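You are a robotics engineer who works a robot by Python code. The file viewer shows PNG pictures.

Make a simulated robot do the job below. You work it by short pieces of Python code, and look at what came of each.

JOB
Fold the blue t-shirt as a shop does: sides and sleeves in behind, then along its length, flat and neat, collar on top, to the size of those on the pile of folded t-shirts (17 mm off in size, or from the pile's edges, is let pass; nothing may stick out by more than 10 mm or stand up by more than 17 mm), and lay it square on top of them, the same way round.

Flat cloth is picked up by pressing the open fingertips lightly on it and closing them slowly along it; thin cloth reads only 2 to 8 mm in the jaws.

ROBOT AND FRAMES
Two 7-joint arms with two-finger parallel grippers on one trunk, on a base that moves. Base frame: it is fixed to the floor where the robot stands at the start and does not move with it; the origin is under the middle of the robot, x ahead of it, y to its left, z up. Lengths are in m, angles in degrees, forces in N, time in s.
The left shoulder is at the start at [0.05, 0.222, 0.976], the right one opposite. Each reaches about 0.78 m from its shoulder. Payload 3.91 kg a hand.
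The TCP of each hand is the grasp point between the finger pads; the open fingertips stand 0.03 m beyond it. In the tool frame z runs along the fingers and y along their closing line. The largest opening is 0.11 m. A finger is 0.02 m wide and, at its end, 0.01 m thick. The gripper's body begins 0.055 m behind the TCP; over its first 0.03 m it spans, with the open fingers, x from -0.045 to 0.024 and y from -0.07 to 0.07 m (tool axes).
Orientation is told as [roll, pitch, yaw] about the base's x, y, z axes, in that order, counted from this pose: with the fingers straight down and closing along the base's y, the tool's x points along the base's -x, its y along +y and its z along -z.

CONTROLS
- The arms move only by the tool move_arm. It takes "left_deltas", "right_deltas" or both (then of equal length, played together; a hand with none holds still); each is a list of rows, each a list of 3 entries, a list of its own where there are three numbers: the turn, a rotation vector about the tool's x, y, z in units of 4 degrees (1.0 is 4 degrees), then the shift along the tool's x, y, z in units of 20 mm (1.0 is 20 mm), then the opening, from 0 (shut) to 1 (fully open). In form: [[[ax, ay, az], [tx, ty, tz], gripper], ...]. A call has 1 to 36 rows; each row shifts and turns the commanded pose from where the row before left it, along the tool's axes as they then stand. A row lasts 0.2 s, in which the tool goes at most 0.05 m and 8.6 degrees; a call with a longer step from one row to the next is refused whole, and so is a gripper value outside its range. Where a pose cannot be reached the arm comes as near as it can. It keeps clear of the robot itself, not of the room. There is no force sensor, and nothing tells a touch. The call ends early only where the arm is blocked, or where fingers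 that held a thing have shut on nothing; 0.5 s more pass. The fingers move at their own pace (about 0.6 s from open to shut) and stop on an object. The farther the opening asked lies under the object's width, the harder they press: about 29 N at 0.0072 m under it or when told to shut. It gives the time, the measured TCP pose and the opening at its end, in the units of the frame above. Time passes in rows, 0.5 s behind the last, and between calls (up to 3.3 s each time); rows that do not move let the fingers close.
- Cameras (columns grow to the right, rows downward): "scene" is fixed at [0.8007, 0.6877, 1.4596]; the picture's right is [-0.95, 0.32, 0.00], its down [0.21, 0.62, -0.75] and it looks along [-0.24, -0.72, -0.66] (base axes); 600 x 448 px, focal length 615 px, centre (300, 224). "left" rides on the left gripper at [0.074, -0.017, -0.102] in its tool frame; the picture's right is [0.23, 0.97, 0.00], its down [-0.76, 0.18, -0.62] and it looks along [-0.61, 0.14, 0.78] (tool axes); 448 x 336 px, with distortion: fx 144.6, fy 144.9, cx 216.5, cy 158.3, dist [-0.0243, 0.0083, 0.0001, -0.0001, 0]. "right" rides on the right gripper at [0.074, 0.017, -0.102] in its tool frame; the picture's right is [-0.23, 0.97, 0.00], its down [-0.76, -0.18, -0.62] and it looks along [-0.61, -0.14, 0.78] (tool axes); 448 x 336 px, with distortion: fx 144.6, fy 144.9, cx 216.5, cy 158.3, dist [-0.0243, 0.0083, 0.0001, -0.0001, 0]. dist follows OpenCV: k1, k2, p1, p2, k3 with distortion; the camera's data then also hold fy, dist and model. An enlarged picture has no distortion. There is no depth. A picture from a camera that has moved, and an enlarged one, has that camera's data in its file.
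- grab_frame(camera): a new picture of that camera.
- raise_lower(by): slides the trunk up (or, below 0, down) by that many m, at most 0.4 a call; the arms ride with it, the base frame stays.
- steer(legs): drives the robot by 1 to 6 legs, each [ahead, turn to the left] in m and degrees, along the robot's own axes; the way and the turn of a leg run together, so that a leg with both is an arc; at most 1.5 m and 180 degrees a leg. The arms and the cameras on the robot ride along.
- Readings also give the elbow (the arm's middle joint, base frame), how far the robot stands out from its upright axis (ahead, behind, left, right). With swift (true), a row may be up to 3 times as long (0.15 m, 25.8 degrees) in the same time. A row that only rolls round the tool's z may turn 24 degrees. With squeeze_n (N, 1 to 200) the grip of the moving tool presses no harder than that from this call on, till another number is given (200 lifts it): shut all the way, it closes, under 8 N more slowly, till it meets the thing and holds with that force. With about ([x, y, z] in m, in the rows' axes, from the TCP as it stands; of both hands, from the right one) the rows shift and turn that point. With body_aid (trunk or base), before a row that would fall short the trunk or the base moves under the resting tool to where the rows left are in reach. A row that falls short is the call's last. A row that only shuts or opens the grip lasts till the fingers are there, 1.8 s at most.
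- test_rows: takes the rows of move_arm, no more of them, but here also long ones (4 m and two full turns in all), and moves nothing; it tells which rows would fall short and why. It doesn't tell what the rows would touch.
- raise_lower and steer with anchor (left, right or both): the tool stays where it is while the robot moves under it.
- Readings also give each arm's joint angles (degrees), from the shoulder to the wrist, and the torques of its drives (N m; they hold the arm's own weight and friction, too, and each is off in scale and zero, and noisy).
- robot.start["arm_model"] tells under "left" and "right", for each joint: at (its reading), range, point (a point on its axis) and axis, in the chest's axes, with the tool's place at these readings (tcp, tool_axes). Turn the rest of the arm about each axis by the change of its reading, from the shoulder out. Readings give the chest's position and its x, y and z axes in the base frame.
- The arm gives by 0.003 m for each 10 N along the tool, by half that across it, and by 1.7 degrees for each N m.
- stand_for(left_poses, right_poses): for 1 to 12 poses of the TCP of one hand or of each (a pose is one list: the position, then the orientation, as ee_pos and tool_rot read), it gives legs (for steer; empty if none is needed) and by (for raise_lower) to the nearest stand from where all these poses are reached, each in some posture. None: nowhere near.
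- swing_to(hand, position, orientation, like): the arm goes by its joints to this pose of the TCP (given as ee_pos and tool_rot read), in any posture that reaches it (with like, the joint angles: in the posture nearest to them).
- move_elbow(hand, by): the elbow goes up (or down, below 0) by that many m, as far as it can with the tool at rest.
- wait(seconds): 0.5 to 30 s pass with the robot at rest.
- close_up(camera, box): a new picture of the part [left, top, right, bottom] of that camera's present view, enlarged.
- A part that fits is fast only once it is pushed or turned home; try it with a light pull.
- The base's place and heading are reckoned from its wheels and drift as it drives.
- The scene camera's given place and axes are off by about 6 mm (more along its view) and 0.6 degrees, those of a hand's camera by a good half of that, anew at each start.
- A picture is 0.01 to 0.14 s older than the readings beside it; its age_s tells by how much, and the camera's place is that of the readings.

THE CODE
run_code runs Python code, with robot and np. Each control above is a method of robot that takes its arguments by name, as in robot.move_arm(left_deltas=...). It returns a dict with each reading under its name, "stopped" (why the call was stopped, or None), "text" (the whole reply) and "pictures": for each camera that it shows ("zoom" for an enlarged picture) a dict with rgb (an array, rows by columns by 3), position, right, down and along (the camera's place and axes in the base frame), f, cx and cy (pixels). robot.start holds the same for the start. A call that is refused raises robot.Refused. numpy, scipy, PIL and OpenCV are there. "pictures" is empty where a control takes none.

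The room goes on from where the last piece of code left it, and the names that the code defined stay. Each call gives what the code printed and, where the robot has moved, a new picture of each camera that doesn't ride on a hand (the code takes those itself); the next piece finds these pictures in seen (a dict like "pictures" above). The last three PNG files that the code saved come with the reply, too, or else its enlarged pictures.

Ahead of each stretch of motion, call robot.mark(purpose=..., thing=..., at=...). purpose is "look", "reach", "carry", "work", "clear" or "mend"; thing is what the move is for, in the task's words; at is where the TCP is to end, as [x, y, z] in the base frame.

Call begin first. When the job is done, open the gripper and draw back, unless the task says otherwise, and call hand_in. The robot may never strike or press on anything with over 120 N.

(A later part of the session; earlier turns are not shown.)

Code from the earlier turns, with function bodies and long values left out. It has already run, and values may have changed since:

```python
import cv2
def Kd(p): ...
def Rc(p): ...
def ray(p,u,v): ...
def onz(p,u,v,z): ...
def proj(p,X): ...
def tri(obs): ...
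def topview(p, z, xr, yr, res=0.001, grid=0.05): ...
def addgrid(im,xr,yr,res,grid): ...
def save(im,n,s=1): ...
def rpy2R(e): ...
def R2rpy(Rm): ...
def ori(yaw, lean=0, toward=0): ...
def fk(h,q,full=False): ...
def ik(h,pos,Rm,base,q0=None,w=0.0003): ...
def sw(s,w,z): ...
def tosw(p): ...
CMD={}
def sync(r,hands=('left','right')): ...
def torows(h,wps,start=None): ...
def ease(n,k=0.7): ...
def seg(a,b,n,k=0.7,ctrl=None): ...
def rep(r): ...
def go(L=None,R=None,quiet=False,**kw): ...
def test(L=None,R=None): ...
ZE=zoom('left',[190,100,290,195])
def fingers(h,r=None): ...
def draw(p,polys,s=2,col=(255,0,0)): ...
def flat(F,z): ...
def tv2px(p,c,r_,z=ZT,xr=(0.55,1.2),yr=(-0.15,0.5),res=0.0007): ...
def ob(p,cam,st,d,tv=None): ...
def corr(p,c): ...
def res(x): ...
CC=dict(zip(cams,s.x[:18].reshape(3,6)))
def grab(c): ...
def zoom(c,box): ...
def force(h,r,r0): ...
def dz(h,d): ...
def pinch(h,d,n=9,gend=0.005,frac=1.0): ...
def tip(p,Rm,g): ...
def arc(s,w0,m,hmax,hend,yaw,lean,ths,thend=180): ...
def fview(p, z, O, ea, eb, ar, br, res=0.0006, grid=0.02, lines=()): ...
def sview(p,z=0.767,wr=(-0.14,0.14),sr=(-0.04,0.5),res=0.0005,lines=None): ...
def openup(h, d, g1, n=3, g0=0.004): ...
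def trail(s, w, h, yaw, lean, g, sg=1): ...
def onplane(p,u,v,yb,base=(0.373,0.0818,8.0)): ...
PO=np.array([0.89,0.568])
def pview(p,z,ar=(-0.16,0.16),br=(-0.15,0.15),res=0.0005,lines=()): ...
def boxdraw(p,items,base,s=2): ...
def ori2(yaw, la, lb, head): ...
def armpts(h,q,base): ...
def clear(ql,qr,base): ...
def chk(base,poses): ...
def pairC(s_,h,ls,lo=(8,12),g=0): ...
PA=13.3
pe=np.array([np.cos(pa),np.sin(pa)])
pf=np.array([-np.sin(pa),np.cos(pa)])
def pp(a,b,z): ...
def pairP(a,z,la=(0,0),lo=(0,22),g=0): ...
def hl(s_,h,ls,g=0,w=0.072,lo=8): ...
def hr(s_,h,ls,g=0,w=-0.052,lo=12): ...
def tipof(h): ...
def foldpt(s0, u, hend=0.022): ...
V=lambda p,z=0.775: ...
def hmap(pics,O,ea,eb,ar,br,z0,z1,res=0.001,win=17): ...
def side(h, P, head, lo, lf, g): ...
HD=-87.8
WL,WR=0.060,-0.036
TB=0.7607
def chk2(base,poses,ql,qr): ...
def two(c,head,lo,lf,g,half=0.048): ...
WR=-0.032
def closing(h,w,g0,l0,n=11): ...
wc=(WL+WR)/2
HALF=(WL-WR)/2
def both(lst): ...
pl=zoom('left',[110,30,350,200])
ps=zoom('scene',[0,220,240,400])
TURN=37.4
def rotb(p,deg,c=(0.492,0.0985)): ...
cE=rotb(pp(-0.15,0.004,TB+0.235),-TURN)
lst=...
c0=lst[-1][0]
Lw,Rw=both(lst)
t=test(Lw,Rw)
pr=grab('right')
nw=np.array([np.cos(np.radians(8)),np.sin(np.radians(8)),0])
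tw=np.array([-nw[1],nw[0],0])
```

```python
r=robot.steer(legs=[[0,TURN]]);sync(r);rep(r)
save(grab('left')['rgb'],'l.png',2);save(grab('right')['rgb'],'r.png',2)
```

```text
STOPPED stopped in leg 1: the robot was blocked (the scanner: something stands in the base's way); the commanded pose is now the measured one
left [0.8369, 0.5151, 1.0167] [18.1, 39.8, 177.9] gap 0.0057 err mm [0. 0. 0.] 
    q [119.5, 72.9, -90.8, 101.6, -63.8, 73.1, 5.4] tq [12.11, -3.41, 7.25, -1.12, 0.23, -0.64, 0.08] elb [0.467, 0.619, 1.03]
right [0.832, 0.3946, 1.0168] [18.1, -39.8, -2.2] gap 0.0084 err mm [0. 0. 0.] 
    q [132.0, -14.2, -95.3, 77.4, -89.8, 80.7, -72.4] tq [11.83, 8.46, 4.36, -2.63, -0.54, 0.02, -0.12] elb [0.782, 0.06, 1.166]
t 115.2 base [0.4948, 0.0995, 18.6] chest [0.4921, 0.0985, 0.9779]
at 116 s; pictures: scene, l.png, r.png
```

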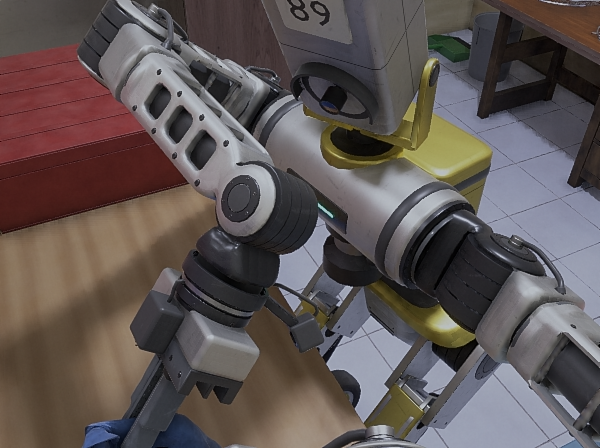

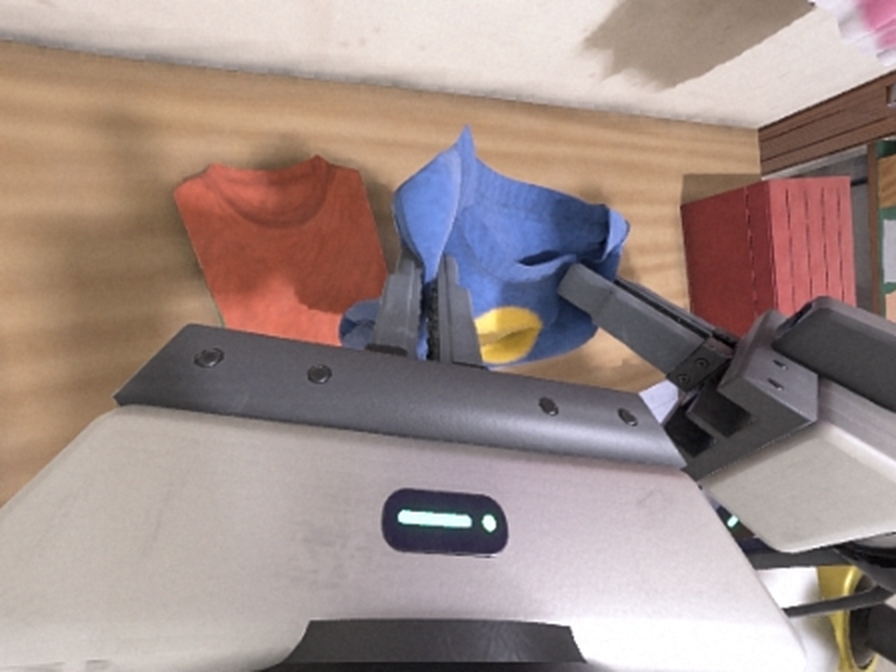

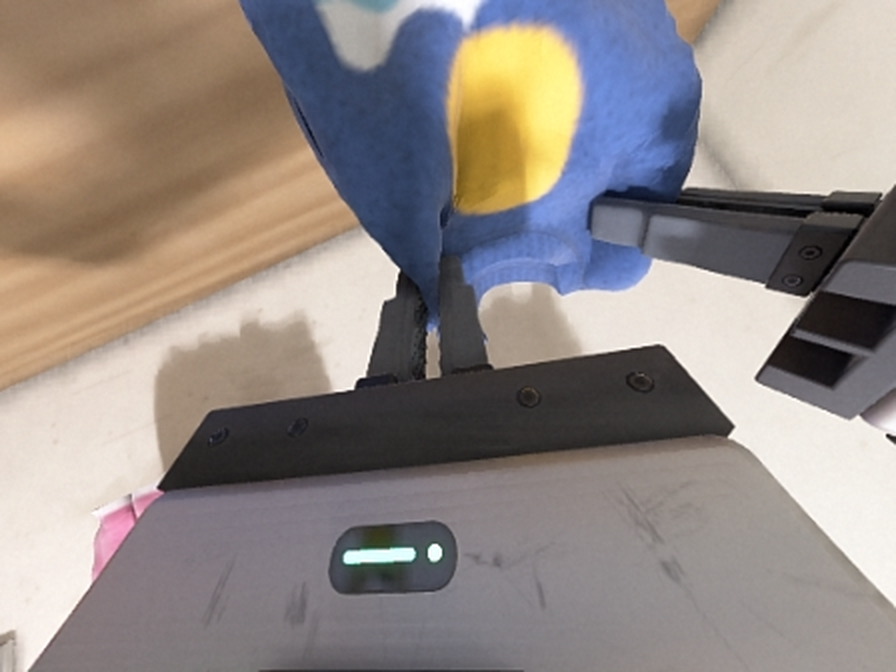

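```python
pl=zoom('left',[70,60,230,180]);PV=lambda p,z,ar=(-0.16,0.16),br=(-0.15,0.15),res=0.0005,lines=():fview(p,z,PO,pe,pf,ar,br,res,lines=lines)
PL=[[(-0.107,-0.087),(0.112,-0.087),(0.112,0.091),(-0.107,0.091),(-0.107,-0.087)]]
save(np.hstack([PV(pl,0.790,lines=PL),PV(corr(ZE,CC['left']),0.790,lines=PL)]),'a.png');PLpile=pl
base=(0.492,0.0985,18.6,0.978)
def twoP(c,head,loL,loR,lfL,lfR,g=0):
    a=np.radians(head); n=np.array([-np.sin(a),np.cos(a),0])
    return side('left',np.array(c)+n*HALF,head,loL,lfL,g),side('right',np.array(c)-n*HALF,head,loR,lfR,g)
for loR,lf in [(36,30),(42,28),(46,28),(46,35),(52,28)]:
    print(loR,lf);chk2(base,[('hang',*twoP(pp(-0.125,0.004,0.965),PA,20,loR,35,35)),('mid',*twoP(pp(-0.02,0.004,0.915),PA,20,loR,lf,lf)),('end',*twoP(pp(0.058,0.004,0.806),PA,20,loR,20,lf))],np.array(r['left_joint angles']),np.array(r['right_joint angles']))
```

```text
36 30
hang     [121.  92. -89. 106. -68.  83.   8.] 0.0 [ 122.  -15.  -92.   81. -100.   56.  -77.] 0.0 clear 0.081 [0.379 0.61  0.982] [0.807 0.074 1.125]
mid      [111.  74. -95.  87. -69.  74.   3.] 0.0 [107. -16. -95.  62. -95.  50. -99.] 0.0 clear 0.077 [0.467 0.621 1.012] [0.833 0.084 1.061]
end      [ 96.  54. -97.  59. -65.  72.  -8.] 0.0 [  88.  -22.  -91.   38. -101.   43. -121.] 0.0003 clear 0.078 [0.573 0.604 0.996] [0.823 0.113 0.968]
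42 28
hang     [121.  92. -89. 106. -68.  83.   8.] 0.0 [ 119.  -12.  -93.   86. -106.   50.  -74.] 0.0 clear 0.09 [0.379 0.61  0.982] [0.823 0.06  1.116]
mid      [111.  73. -95.  86. -68.  76.   3.] 0.0 [ 104.  -12.  -93.   65.  -96.   45. -101.] 0.0 clear 0.087 [0.474 0.621 1.015] [0.848 0.07  1.047]
end      [ 96.  54. -97.  59. -64.  72.  -8.] 0.0 [  87.  -19.  -93.   40.  -92.   38. -126.] 0.0 clear 0.087 [0.573 0.604 0.996] [0.834 0.1   0.964]
46 28
hang     [121.  92. -89. 106. -68.  83.   8.] 0.0 [ 117.  -10.  -93.   88. -110.   47.  -73.] 0.0 clear 0.096 [0.379 0.61  0.982] [0.834 0.052 1.107]
mid      [111.  73. -95.  86. -68.  76.   3.] 0.0 [ 102.  -10.  -92.   67.  -97.   42. -101.] 0.0 clear 0.093 [0.474 0.621 1.015] [0.857 0.061 1.037]
end      [ 96.  54. -97.  59. -64.  72.  -8.] 0.0 [  85.  -17.  -90.   42.  -91.   35. -130.] 0.0 clear 0.091 [0.573 0.604 0.996] [0.841 0.091 0.954]
46 35
hang     [121.  92. -89. 106. -68.  83.   8.] 0.0 [ 117.  -10.  -93.   88. -110.   47.  -73.] 0.0 clear 0.096 [0.379 0.61  0.982] [0.834 0.052 1.107]
mid      [111.  78. -95.  91. -69.  69.   2.] 0.0 [ 106.   -9.  -97.   72. -105.   37.  -93.] 0.0 clear 0.101 [0.451 0.622 1.006] [0.854 0.058 1.053]
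end      [ 97.  54. -98.  59. -64.  71.  -8.] 0.0 [  88.  -15.  -99.   48.  -98.   28. -119.] 0.0 clear 0.098 [0.573 0.604 0.998] [0.848 0.084 0.965]
52 28
hang     [121.  92. -89. 106. -68.  83.   8.] 0.0 [ 112.   -6.  -92.   91. -117.   43.  -71.] 0.0 clear 0.111 [0.379 0.61  0.982] [0.851 0.041 1.089]
mid      [111.  73. -95.  86. -68.  76.   3.] 0.0 [  98.   -7.  -90.   70. -100.   37. -103.] 0.0 clear 0.103 [0.474 0.621 1.015] [0.868 0.048 1.018]
end      [ 96.  54. -97.  59. -64.  72.  -8.] 0.0 [  81.  -14.  -85.   43.  -90.   32. -138.] 0.0 clear 0.107 [0.573 0.604 0.996] [0.846 0.081 0.934]
at 116 s; pictures: a.png
```

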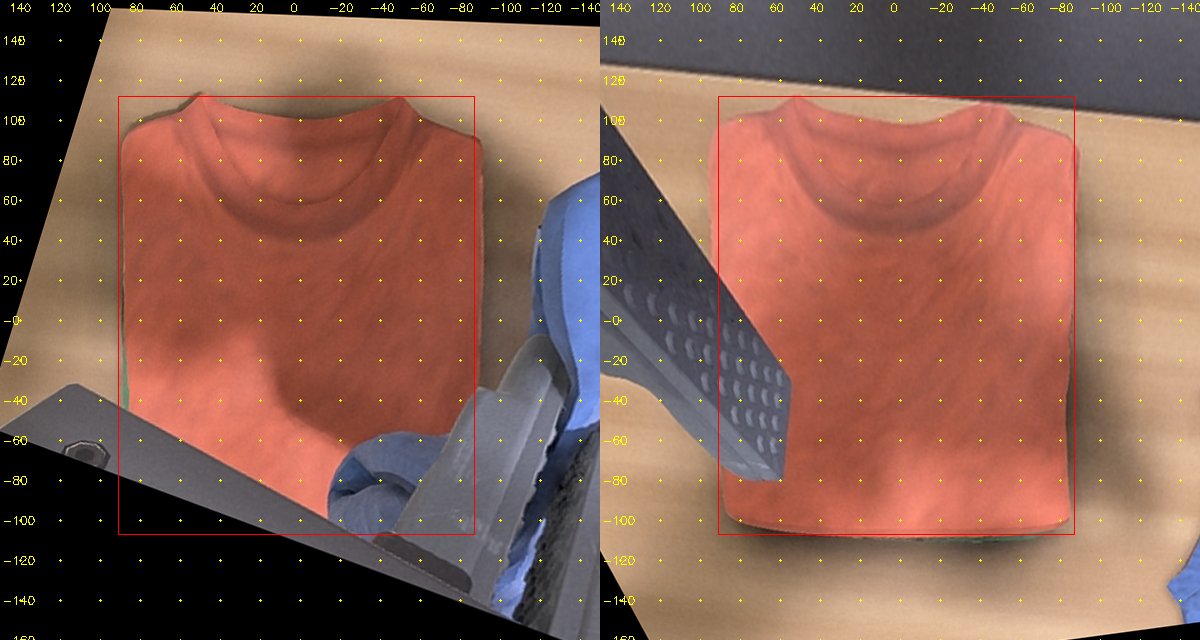

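```python
def innertip(h):
    p,Rm,g=CMD[h];o='right' if h=='left' else 'left';y=Rm[:,1]*np.sign(Rm[:,1]@(p-CMD[o][0]));return p+0.03*Rm[:,2]-y*max(g,0.01)/2
c0=(innertip('left')+innertip('right'))/2;dd=innertip('left')-innertip('right');h0=np.degrees(np.arctan2(dd[1],dd[0]))-90;print(c0,h0,np.linalg.norm(dd))
BC=-0.001;c1=pp(-0.10,BC,0.972);W=[]
for t in ease(11,0.7):
    c=(1-t)**2*c0+2*t*(1-t)*pp(-0.10,BC,0.998)+t*t*c1
    W.append(twoP(c,h0+(PA-h0)*t,18+2*t,18+22*t,40-3*t,40-3*t))
Lw,Rw=[w[0] for w in W],[w[1] for w in W]
LAY=[(-0.098,0.958),(-0.092,0.948),(-0.082,0.941),(-0.067,0.932),(-0.05,0.919),(-0.032,0.903),(-0.014,0.886),(0.003,0.868),(0.019,0.851),(0.032,0.837),(0.042,0.827),(0.049,0.820),(0.052,0.817)]
W2=[twoP(pp(a,BC,z),PA,20,40+2*i/12,37-16*i/12,37-9*i/12) for i,(a,z) in enumerate(LAY)]
Lw2,Rw2=[w[0] for w in W2],[w[1] for w in W2]
t=test(Lw+Lw2,Rw+Rw2)
if 'every row is in reach' in t['text']:
    r=go(Lw,Rw)
    save(zoom('left',[90,40,360,210])['rgb'],'l.png',2);save(grab('right')['rgb'],'r.png',2)
```

```text
[0.8517 0.4542 0.996 ] -2.3828781383903532 0.09248420728804123
every row is in reach
left [0.7629, 0.5992, 0.993] [19.7, 36.9, -166.8] gap 0.0057 err mm [-0.5 -0.5 -0.1] 
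    q [118.8, 88.7, -88.1, 104.2, -68.8, 80.0, 7.9] tq [8.91, -4.06, 7.3, -0.44, 0.16, -0.65, 0.11] elb [0.395, 0.614, 0.991]
right [0.797, 0.4737, 0.9874] [40.0, -36.9, 13.1] gap 0.0081 err mm [-0.2 -0.3 -0.4] 
    q [119.7, -11.4, -93.7, 82.4, -103.6, 50.7, -78.7] tq [13.54, 6.27, 5.82, -2.37, -0.4, -0.29, -0.11] elb [0.823, 0.059, 1.119]
t 118.2 base [0.4948, 0.0995, 18.6] chest [0.492, 0.0985, 0.9779]
at 119 s; pictures: scene, l.png, r.png
```

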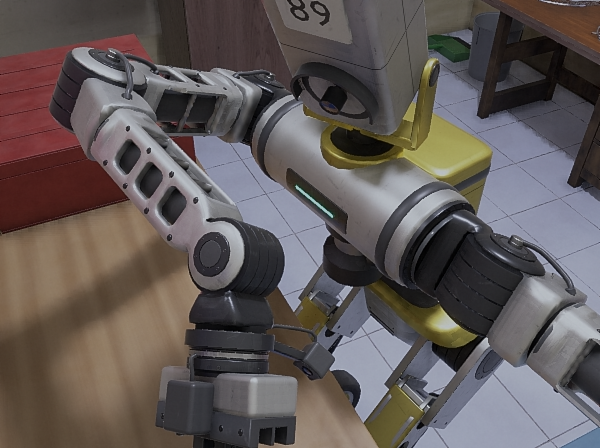

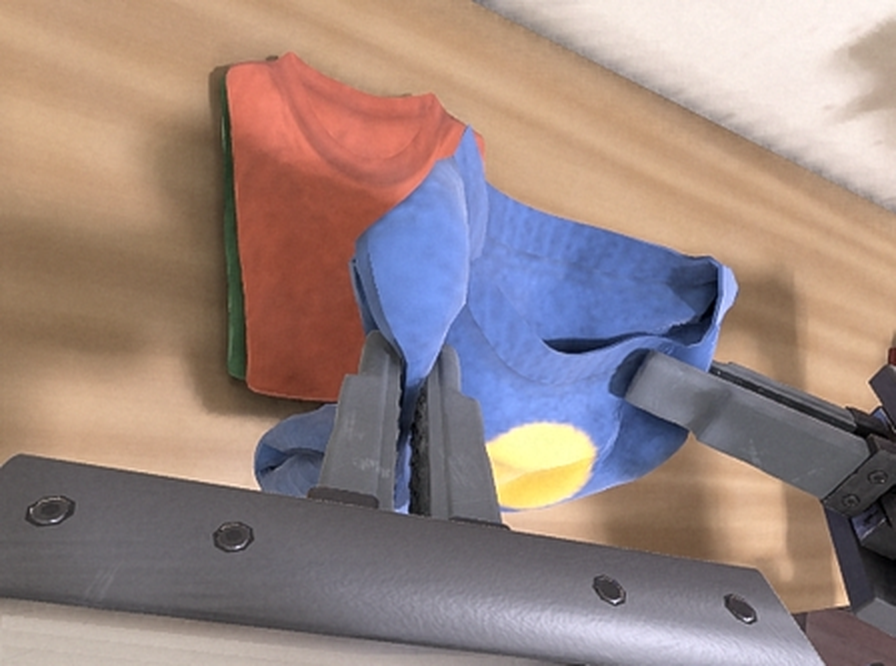

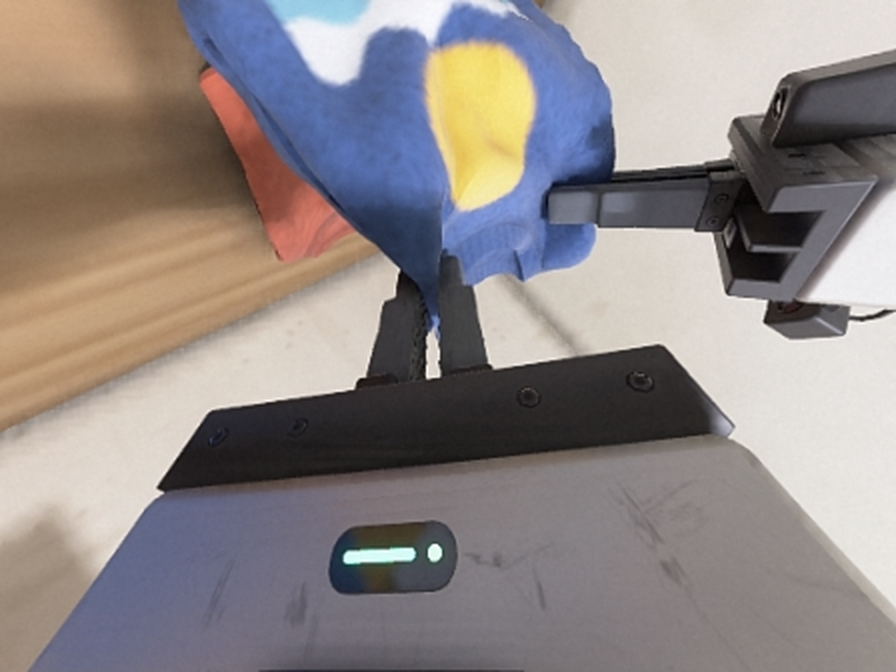

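```python
pl=zoom('left',[90,40,360,210]);pr=grab('right')
def topp(X): d=np.array(X[:2])-PO; return np.array([d@pe,d@pf,X[2]]).round(3)
for z in (0.81,0.825,0.84): print(z,'left corner',topp(onz(pl,128,229,z)),topp(onz(pl,150,207,z)),'right corner',topp(onz(pr,90,3,z)),topp(onz(pr,102,28,z)))
print('pile near-left',topp(onz(pl,125,195,0.788)),'near-right',topp(onz(pr,101,37,0.788)))
print('cams',topp(pl['position']),topp(pr['position']))
save(zoom('right',[70,0,200,100])['rgb'],'r.png',2);save(zoom('left',[145,130,215,185])['rgb'],'l.png',2)
```

```text
0.81 left corner [-0.14   0.083  0.81 ] [-0.114  0.056  0.81 ] right corner [-0.14  -0.081  0.81 ] [-0.122 -0.08   0.81 ]
0.825 left corner [-0.139  0.084  0.825] [-0.114  0.058  0.825] right corner [-0.147 -0.084  0.825] [-0.129 -0.083  0.825]
0.84 left corner [-0.137  0.085  0.84 ] [-0.114  0.061  0.84 ] right corner [-0.153 -0.087  0.84 ] [-0.137 -0.086  0.84 ]
pile near-left [-0.098  0.083  0.788] near-right [-0.103 -0.081  0.788]
cams [-0.113  0.107  1.108] [-0.224 -0.121  1.012]
at 119 s; pictures: r.png, l.png
```

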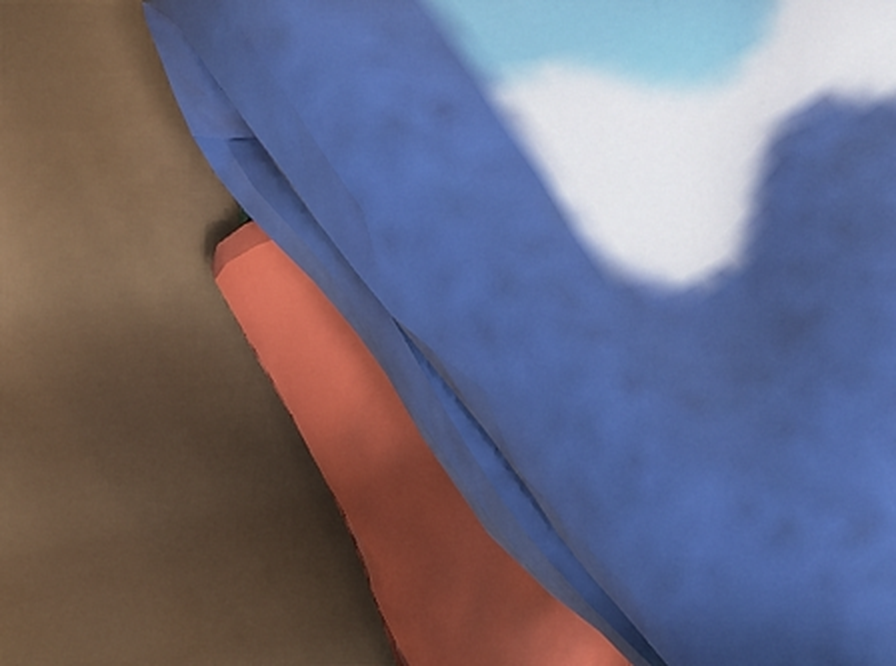

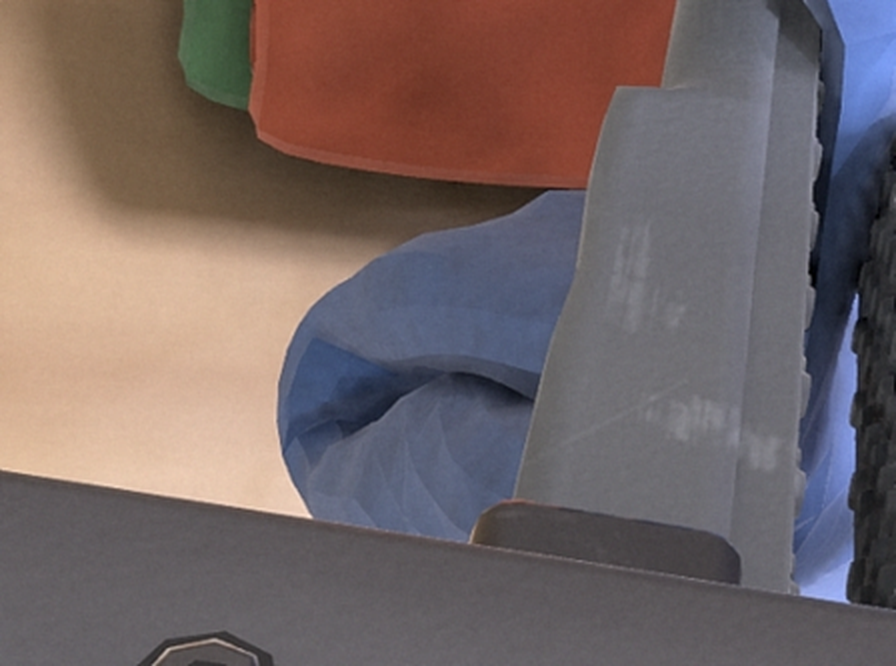

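```python
LAY=[(-0.094,0.970),(-0.084,0.964),(-0.076,0.955),(-0.068,0.943),(-0.057,0.930),(-0.043,0.916),(-0.028,0.901),(-0.012,0.885),(0.004,0.868),(0.018,0.852),(0.030,0.839),(0.040,0.829),(0.046,0.822),(0.049,0.818)]
W2=[twoP(pp(a,BC,z),PA,20,40+2*i/13,37-16*i/13,37-9*i/13) for i,(a,z) in enumerate(LAY)]
Lw2,Rw2=[w[0] for w in W2],[w[1] for w in W2]
t=test(Lw2,Rw2)
if 'every row is in reach' in t['text']:
    r=go(Lw2,Rw2)
    pl=grab('left');pr=grab('right')
    save(pl['rgb'],'l.png',2);save(pr['rgb'],'r.png',2)
    save(np.hstack([PV(zoom('left',[100,20,380,210]),0.795,lines=PL),PV(zoom('right',[60,0,340,190]),0.795,lines=PL)]),'a.png')
```

```text
every row is in reach
left [0.9145, 0.635, 0.8434] [20.0, 21.1, -166.6] gap 0.0057 err mm [-0.2 -0.4  0.7] 
    q [99.4, 57.1, -99.3, 65.0, -64.3, 70.2, -5.0] tq [16.9, -0.99, 7.12, -0.03, 0.64, -0.48, 0.04] elb [0.558, 0.608, 1.004]
right [0.9449, 0.5083, 0.8345] [42.0, -28.1, 13.2] gap 0.0081 err mm [-0.4 -0.  -0.2] 
    q [91.1, -15.8, -97.3, 46.8, -90.8, 36.5, -119.6] tq [18.11, 0.88, 4.6, -0.34, -0.18, -0.61, 0.0] elb [0.845, 0.089, 0.981]
t 122.2 base [0.4948, 0.0995, 18.6] chest [0.4919, 0.0985, 0.9781]
at 123 s; pictures: scene, l.png, r.png, a.png
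```

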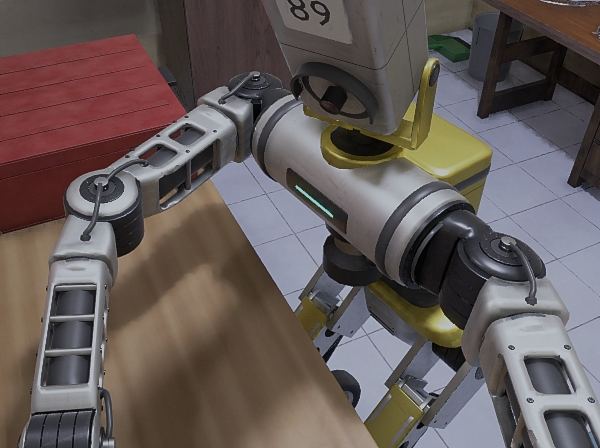

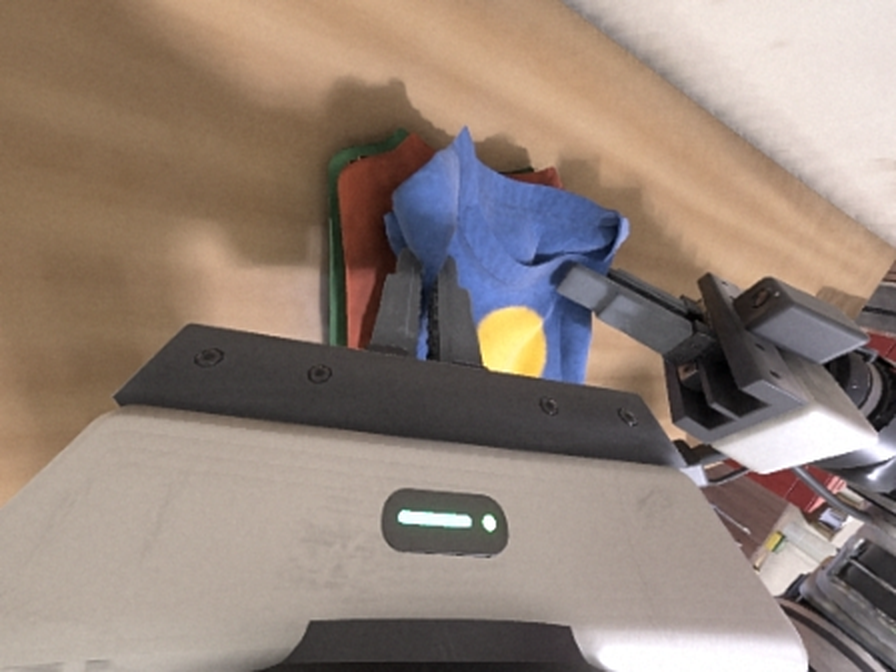

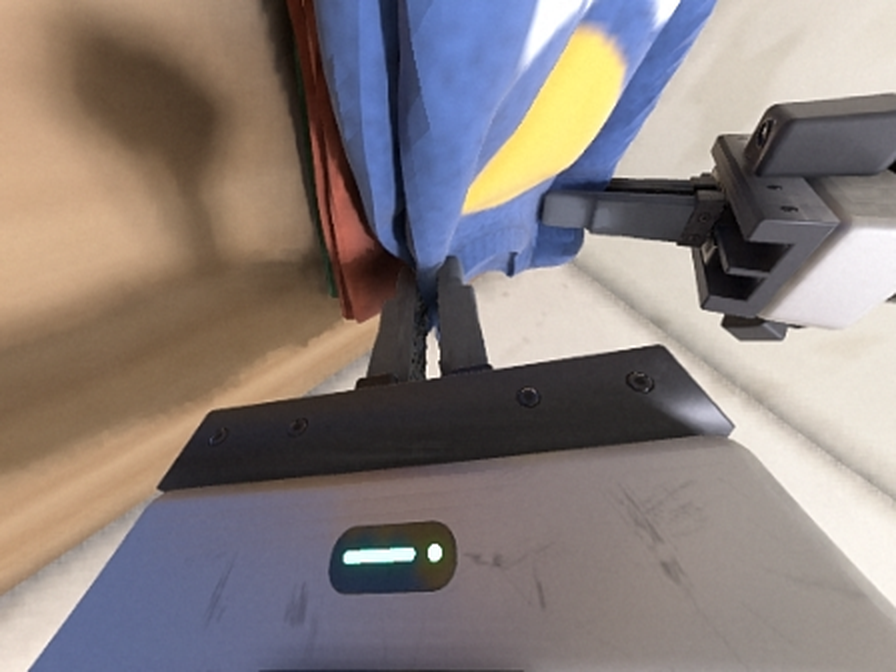

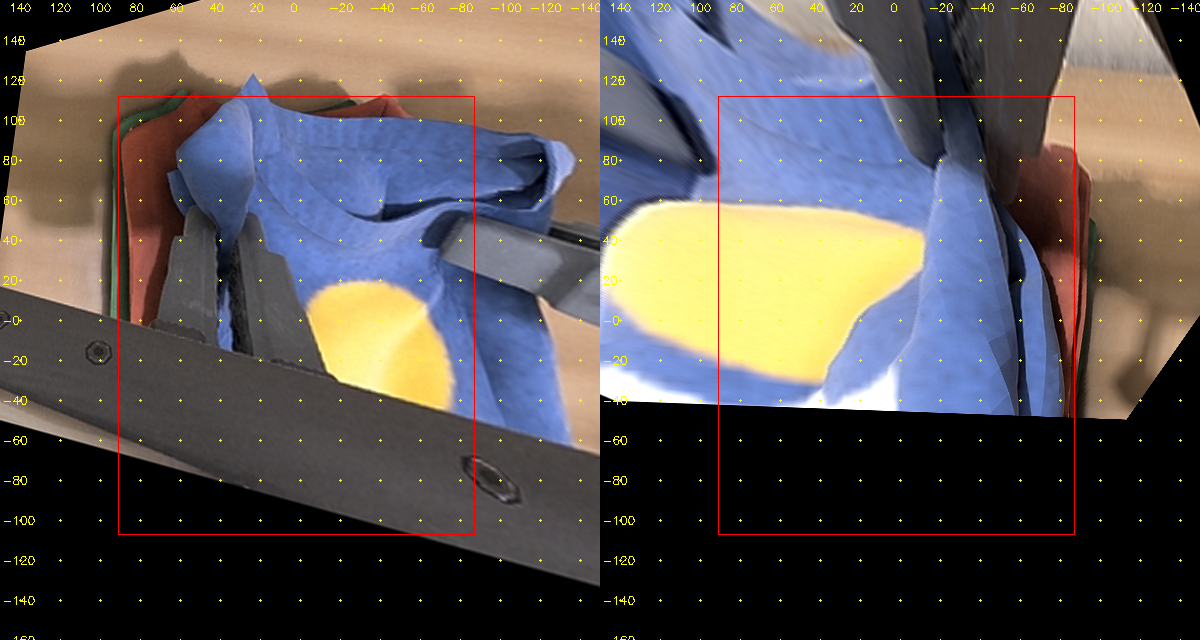

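```python
def sideo(h,Pout,lo,lf,g):
    p,Rm,_=side(h,[0,0,0],PA,lo,lf,g);n=np.r_[pf,0]*(1 if h=='left' else -1);y=Rm[:,1]*np.sign(Rm[:,1]@n)
    return side(h,np.array(Pout)-y*max(g,0.01),PA,lo,lf,g)
A_=0.052
Lw=[side('left',pp(a,BC+HALF,z),PA,19,lf,0) for a,z,lf in [(0.051,0.813,19),(A_,0.808,17),(A_,0.806,15)]]
Rw=[side('right',pp(a,BC-HALF,z),PA,42,28,0) for a,z in [(0.051,0.815),(A_,0.812),(A_,0.811)]]
r=go(Lw,Rw,quiet=True)
robot.mark(purpose="clear",thing="folded blue t-shirt",at=pp(A_,-0.105,0.84).tolist())
Lw=[side('left',pp(A_,BC+HALF,0.806),PA,lo,15,g) for lo,g in [(15,0.012),(11,0.018),(8,0.025),(6,0.032),(5,0.039),(5,0.046),(5,0.053),(5,0.06)]]
Rw=[sideo('right',pp(A_,b,z),lo,28,g) for b,z,lo,g in [(-0.057,0.805,41,0.014),(-0.062,0.805,40,0.02),(-0.068,0.805,39,0.027),(-0.075,0.805,38,0.034),(-0.083,0.804,37,0.041),(-0.091,0.803,36,0.048),(-0.098,0.802,35,0.054),(-0.104,0.802,34,0.06)]]
t=test(Lw,Rw)
if 'every row is in reach' in t['text']:
    r=go(Lw,Rw)
    save(zoom('left',[110,30,350,200])['rgb'],'l.png',2);save(zoom('right',[110,0,370,190])['rgb'],'r.png',2)
```

```text
every row is in reach
left [0.916, 0.6533, 0.832] [5.0, 14.8, -166.7] gap 0.0597 err mm [ 0.1 -0.5 -0.3] 
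    q [103.9, 51.4, -107.5, 63.3, -75.4, 72.9, 3.6] tq [18.19, -1.7, 6.55, -0.74, 0.19, -0.34, 0.02] elb [0.583, 0.597, 1.021]
right [0.9432, 0.4821, 0.8391] [34.0, -27.8, 13.3] gap 0.0602 err mm [-0.4 -0.   0.3] 
    q [96.3, -13.3, -101.1, 54.2, -93.9, 43.1, -109.2] tq [17.68, 1.58, 5.18, -0.85, -0.19, -0.42, 0.01] elb [0.851, 0.078, 1.006]
t 129.6 base [0.4948, 0.0995, 18.6] chest [0.492, 0.0985, 0.9788]
at 130 s; pictures: scene, l.png, r.png
```

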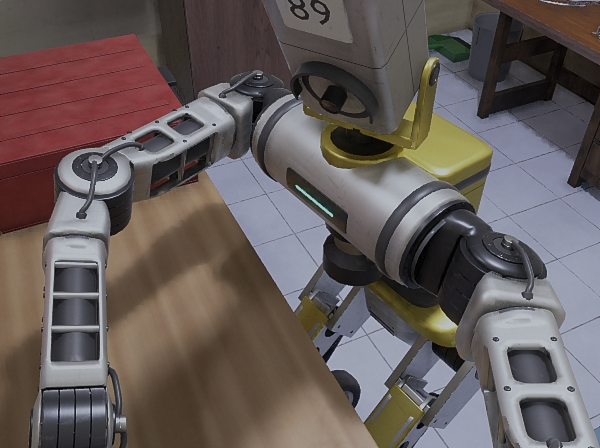

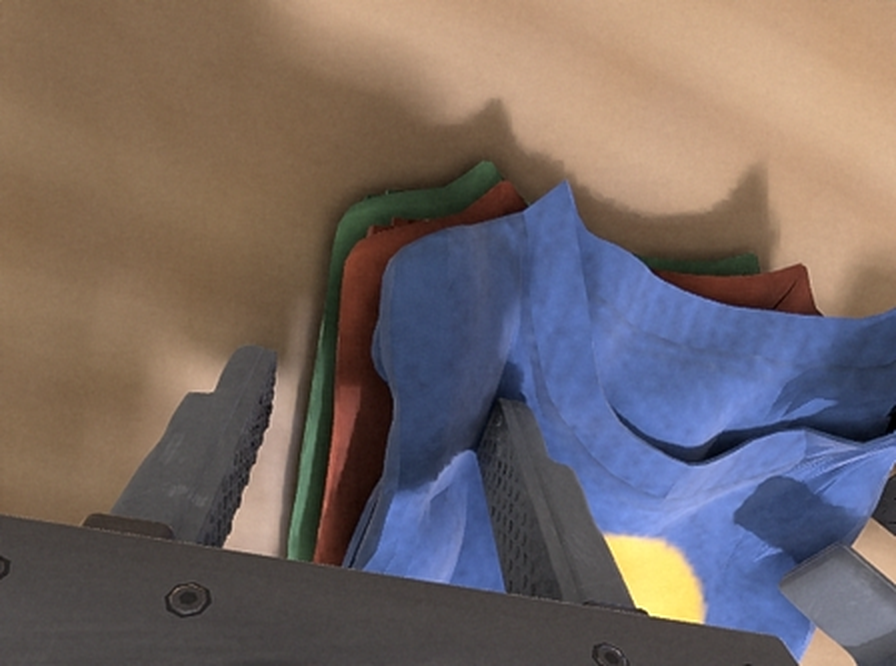

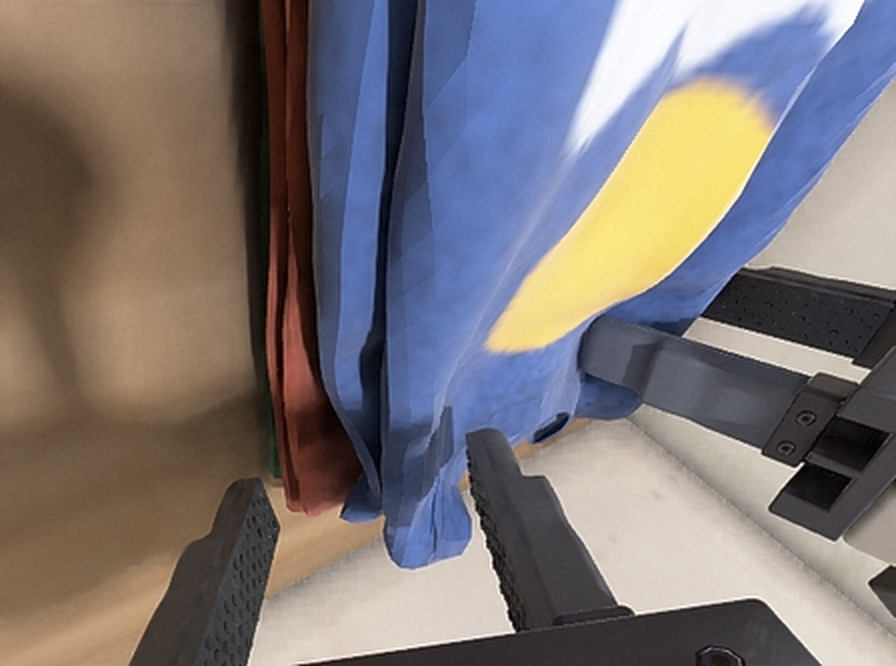

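```python
def cen(h,P,lo,lf,g):
    _,Rm,_=side(h,[0,0,0],PA,lo,lf,g);return tip(P,Rm,g)
robot.mark(purpose="clear",thing="folded blue t-shirt",at=pp(0.05,0.02,0.985).tolist())
eL=cen('left',pp(0.052,0.02,0.955),0,0,0.11);eR=cen('right',pp(-0.02,-0.20,0.835),45,0,0.06)
Lw=seg(CMD['left'],eL,10,ctrl=CMD['left'][0]+[0,0,0.13]);Rw=seg(CMD['right'],eR,10,ctrl=CMD['right'][0]+np.r_[-0.09*pf,0.035])
t=test(Lw,Rw)
if 'every row is in reach' in t['text']:
    r=go(Lw,Rw)
    pl=zoom('left',[130,30,310,190]);pr=zoom('right',[150,30,350,190])
    save(pl['rgb'],'l.png',2);save(pr['rgb'],'r.png',2)
    save(np.hstack([PV(pl,0.81,lines=PL),PV(pr,0.81,lines=PL)]),'a.png');print(topp(pl['position']),topp(pr['position']))
```

```text
every row is in reach
left [0.9359, 0.5997, 0.985] [-0.1, 0.1, -166.8] gap 0.1077 err mm [-0.1  0.3  0. ] 
    q [114.4, 24.9, -106.5, 29.4, -74.1, 106.3, -2.0] tq [21.02, -1.24, 3.65, -0.64, 0.14, -0.1, 0.05] elb [0.6759, 0.509, 1.089]
right [0.9202, 0.3474, 0.8566] [45.2, 0.0, 13.1] gap 0.0602 err mm [-1.2 -0.7  0.4] 
    q [90.3, 17.4, -88.2, 84.0, -73.3, 49.4, -113.7] tq [17.67, -0.66, 6.73, -0.15, 0.12, -0.51, -0.05] elb [0.908, -0.069, 0.981]
t 132.5 base [0.4948, 0.0995, 18.6] chest [0.492, 0.0985, 0.9788]
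[0.124 0.034 1.086] [-0.095 -0.28   0.938]
at 132 s; pictures: scene, l.png, r.png, a.png
```

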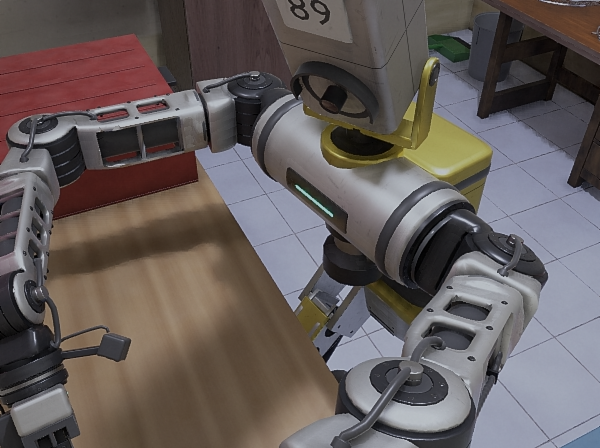

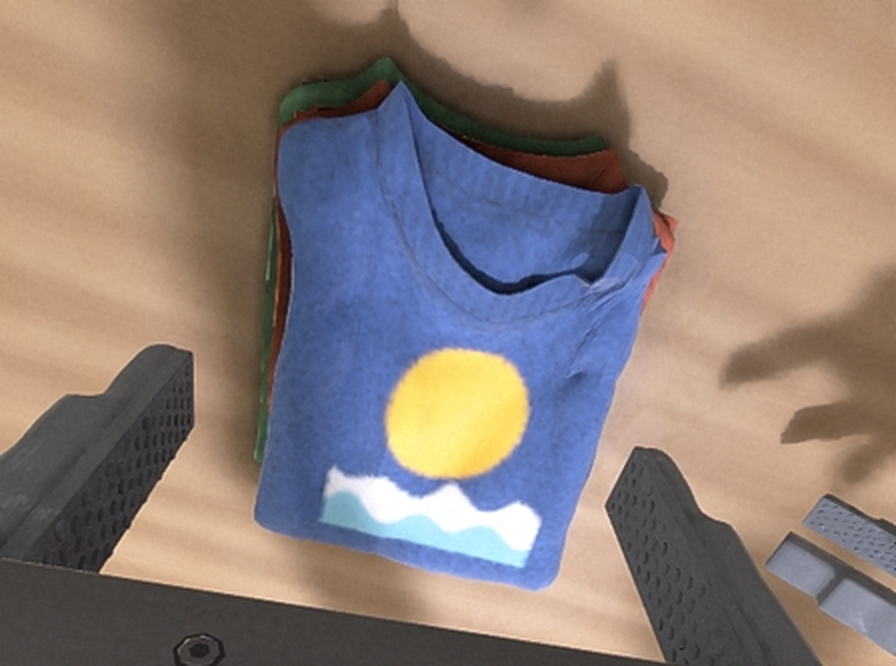

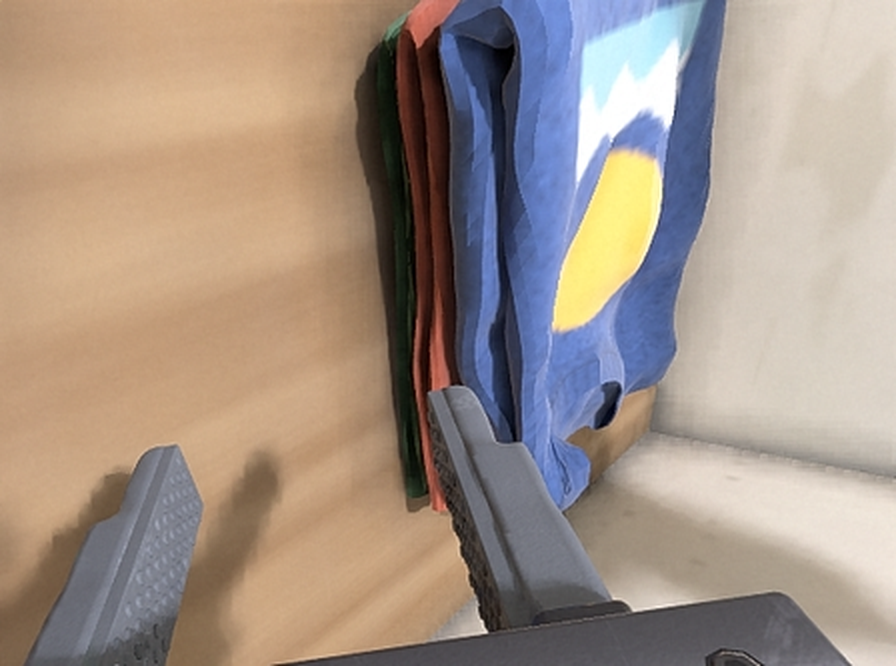

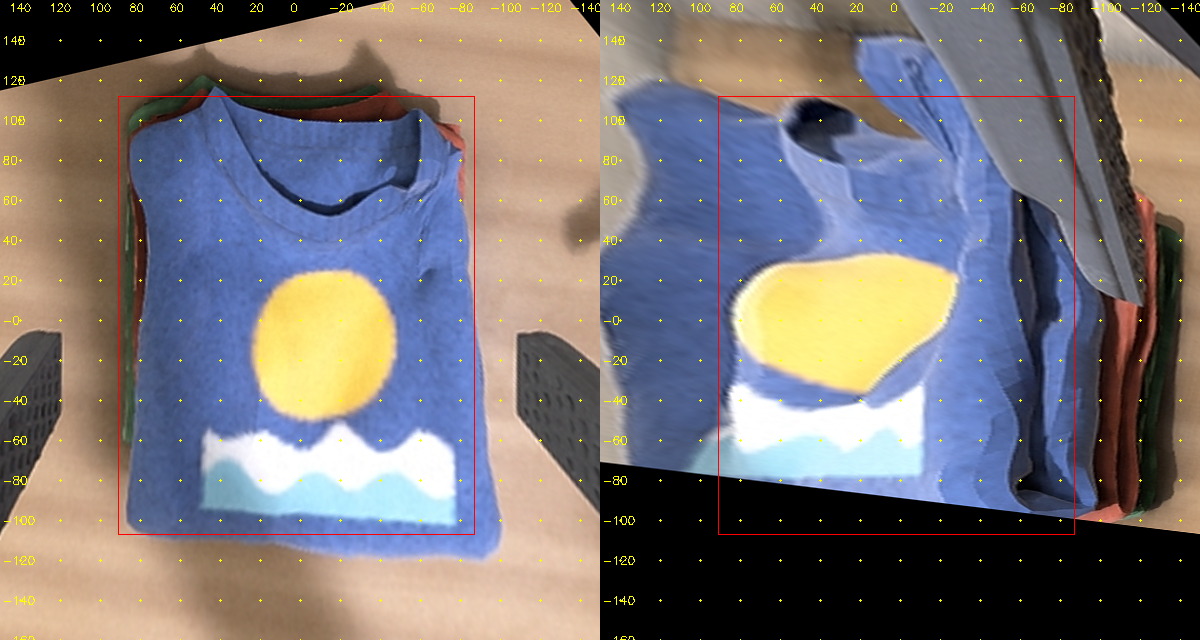

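```python
def T2(a,b): X,e=tri([(pl,a[0]/2,a[1]/2),(pr,b[0]/2,b[1]/2)]);return topp(X),e
print('wave BR',T2((531,568),(584,44)),'wave TR',T2((541,516),(578,178)))
print('neck R',T2((640,185),(588,465)),'neck L',T2((401,82),(617,420)))
pr2=zoom('right',[215,0,330,110]);pr3=zoom('right',[230,95,320,165]);pl3=zoom('left',[225,55,290,125])
save(pr2['rgb'],'a.png',2);save(pr3['rgb'],'b.png',2);save(pl3['rgb'],'c.png',2)
```

```text
wave BR (array([-0.08 , -0.071,  0.838]), [0.0015, 0.0015]) wave TR (array([-0.046, -0.065,  0.835]), [0.001, 0.001])
neck R (array([ 0.097, -0.042,  0.835]), [0.0132, 0.0132]) neck L (array([0.113, 0.045, 0.813]), [0.0042, 0.0042])
at 132 s; pictures: a.png, b.png, c.png
```

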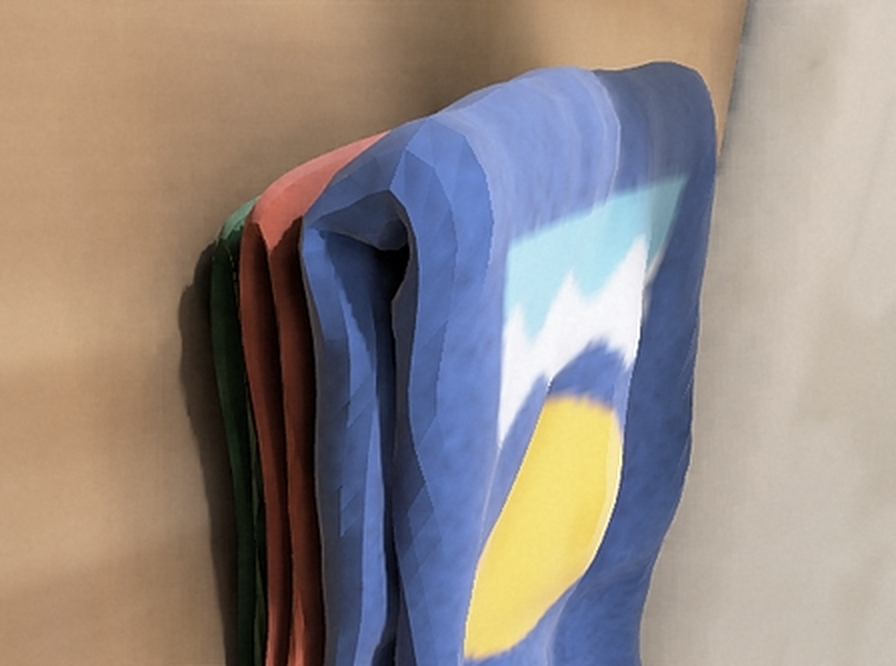

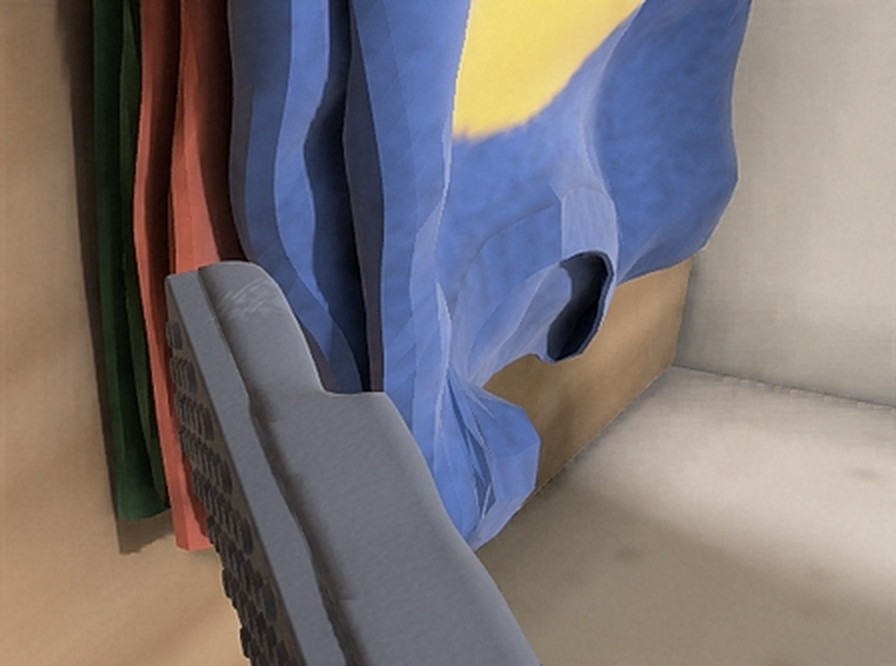

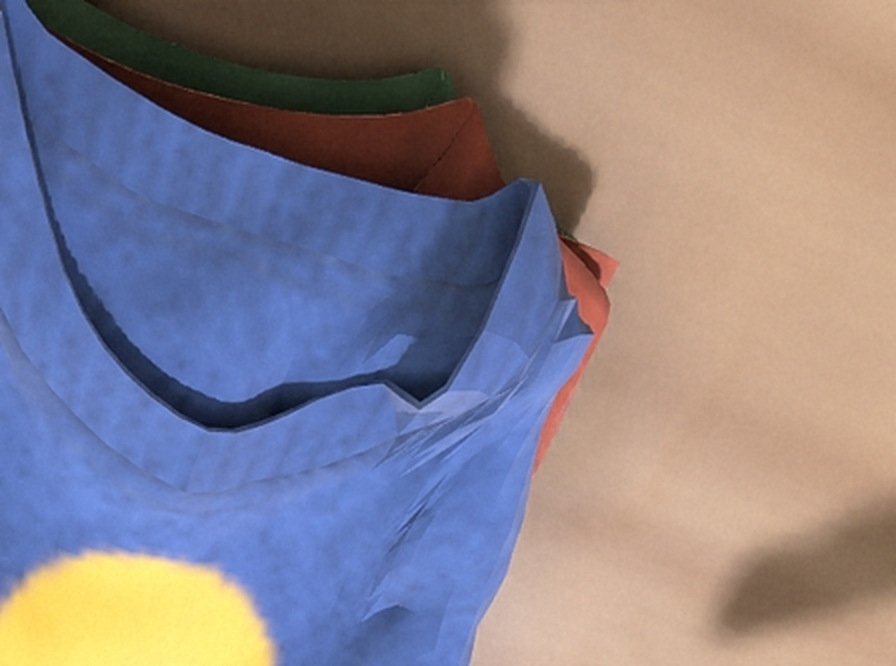

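```python
def onb(p,u,v,b):
    o,d=ray(p,u/2,v/2);n=np.r_[pf,0];return topp(o+d*(b-(o[:2]-PO)@pf)/(d@n))
print('fold end R',onb(pr2,430,118,-0.085),'mid',onb(pr2,560,68,-0.01),'L',onb(pr2,670,62,0.07),'pile end',onb(pr2,290,172,-0.075),onb(pr2,385,133,-0.02))
print('left crest',[onb(pr2,u,v,0.066) for u,v in [(712,110),(712,200),(697,330),(692,450),(655,560),(640,660)]],[onb(pr3,u,v,0.066) for u,v in [(733,120),(738,180),(705,248)]])
print('right crest',[onb(pr2,u,v,-0.072) for u,v in [(495,230),(490,300),(480,400),(470,500),(465,640)]],[onb(pr3,u,v,-0.065) for u,v in [(455,130),(445,290),(460,370)]])
print('right shoulder',onb(pr3,540,440,-0.052),onb(pr3,538,480,-0.055),onb(pr3,478,545,-0.068))
print('pile top edge',[onb(pr2,u,v,-0.088) for u,v in [(300,300),(312,450),(325,640)]])
# boundary of the print, matched along the left camera's rays
def masks(p):
    x=cv2.GaussianBlur(p['rgb'],(0,0),0.7).astype(float);return (x[...,0]+x[...,1])/2/(x[...,2]+1)
ml,mr=masks(pl),masks(pr)
def cont(m,th): 
    cs,_=cv2.findContours((m>th).astype(np.uint8),cv2.RETR_LIST,cv2.CHAIN_APPROX_NONE);return cs
cl=[c for c in cont(ml,1.1) if cv2.pointPolygonTest(c,(228,207),False)>0 and 200<len(c)+100<600][0][:,0]+0.5
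cr=[c for c in cont(mr,1.1) if cv2.pointPolygonTest(c,(305,120),False)>0 and len(c)<600][0][:,0]+0.5
for u,v in cl[::14]:
    zs=np.arange(0.80,0.85,0.0005);X=np.array([onz(pl,u,v,z) for z in zs]);uv=proj(pr,X);d=np.linalg.norm(uv[:,None]-cr[None],axis=2).min(1)
    k=[i for i in range(1,len(zs)-1) if d[i]<1.2 and d[i]<=d[i-1] and d[i]<d[i+1]]
    print(topp(X[50])[:2],[round(zs[i],3) for i in k])
```

```text
fold end R [-0.103 -0.085  0.83 ] mid [-0.107 -0.01   0.82 ] L [-0.104  0.07   0.815] pile end [-0.103 -0.075  0.792] [-0.106 -0.02   0.782]
left crest [array([-0.092,  0.066,  0.828]), array([-0.072,  0.066,  0.831]), array([-0.041,  0.066,  0.833]), array([-0.009,  0.066,  0.837]), array([0.026, 0.066, 0.831]), array([0.062, 0.066, 0.831])] [array([0.057, 0.066, 0.83 ]), array([0.072, 0.066, 0.833]), array([0.09 , 0.066, 0.828])]
right crest [array([-0.084, -0.072,  0.836]), array([-0.073, -0.072,  0.836]), array([-0.056, -0.072,  0.834]), array([-0.036, -0.072,  0.833]), array([-0.002, -0.072,  0.832])] [array([ 0.005, -0.065,  0.829]), array([ 0.035, -0.065,  0.828]), array([ 0.051, -0.065,  0.831])]
right shoulder [ 0.072 -0.052  0.841] [ 0.079 -0.055  0.843] [ 0.088 -0.068  0.837]
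pile top edge [array([-0.081, -0.088,  0.802]), array([-0.052, -0.088,  0.802]), array([-0.007, -0.088,  0.801])]
[0.026 0.006] [np.float64(0.817)]
[0.016 0.017] [np.float64(0.823)]
[0.001 0.023] [np.float64(0.828)]
[-0.014  0.023] [np.float64(0.805), np.float64(0.83)]
[-0.029  0.018] [np.float64(0.812), np.float64(0.831), np.float64(0.832)]
[-0.038  0.003] [np.float64(0.823), np.float64(0.824), np.float64(0.834), np.float64(0.836)]
[-0.039 -0.012] [np.float64(0.822), np.float64(0.842)]
[-0.034 -0.026] [np.float64(0.825), np.float64(0.846)]
[-0.023 -0.037] [np.float64(0.824), np.float64(0.846)]
[-0.005 -0.042] [np.float64(0.82), np.float64(0.838)]
[ 0.01 -0.04] [np.float64(0.818), np.float64(0.83)]
[ 0.023 -0.032] [np.float64(0.814), np.float64(0.815), np.float64(0.816)]
[ 0.029 -0.018] [np.float64(0.807), np.float64(0.812), np.float64(0.813), np.float64(0.814)]
[ 0.029 -0.005] [np.float64(0.801), np.float64(0.816)]
at 132 s; pictures: none, as the robot has not moved
```

```python
robot.mark(purpose="work",thing="folded blue t-shirt, pressed flat",at=pp(-0.075,-0.076,0.83).tolist())
REF=zoom('right',[215,0,330,110])
e=cen('left',pp(-0.075,-0.076,0.86),0,0,0.0)
Lw=seg(CMD['left'],e,9,ctrl=e[0]+[0.01,0.01,0.08])+[cen('left',pp(-0.075,-0.076,z),0,0,0) for z in (0.845,0.83,0.818,0.809,0.803,0.799)]
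t=test(Lw)
if 'every row is in reach' in t['text']:
    r=go(Lw)
    save(zoom('right',[215,0,330,110])['rgb'],'a.png',2);save(zoom('left',[120,20,330,190])['rgb'],'l.png',2)
```

```text
every row is in reach
left [0.8345, 0.4769, 0.8291] [0.0, 0.2, -166.6] gap 0.0 err mm [0.  0.1 0.1] 
    q [113.3, 51.8, -112.8, 102.4, -77.1, 83.0, 41.7] tq [14.84, -1.52, 6.69, -0.63, 0.01, -0.12, 0.07] elb [0.5729, 0.595, 1.049]
right [0.9206, 0.3476, 0.8563] [45.1, 0.0, 13.1] gap 0.0602 err mm [-0.8 -0.5  0.1] 
    q [91.3, 17.3, -89.4, 83.9, -72.1, 48.7, -114.1] tq [17.18, -0.39, 6.79, 0.01, 0.12, -0.52, -0.01] elb [0.908, -0.069, 0.984]
t 136.0 base [0.4948, 0.0995, 18.6] chest [0.492, 0.0985, 0.9776]
at 136 s; pictures: scene, a.png, l.png
```

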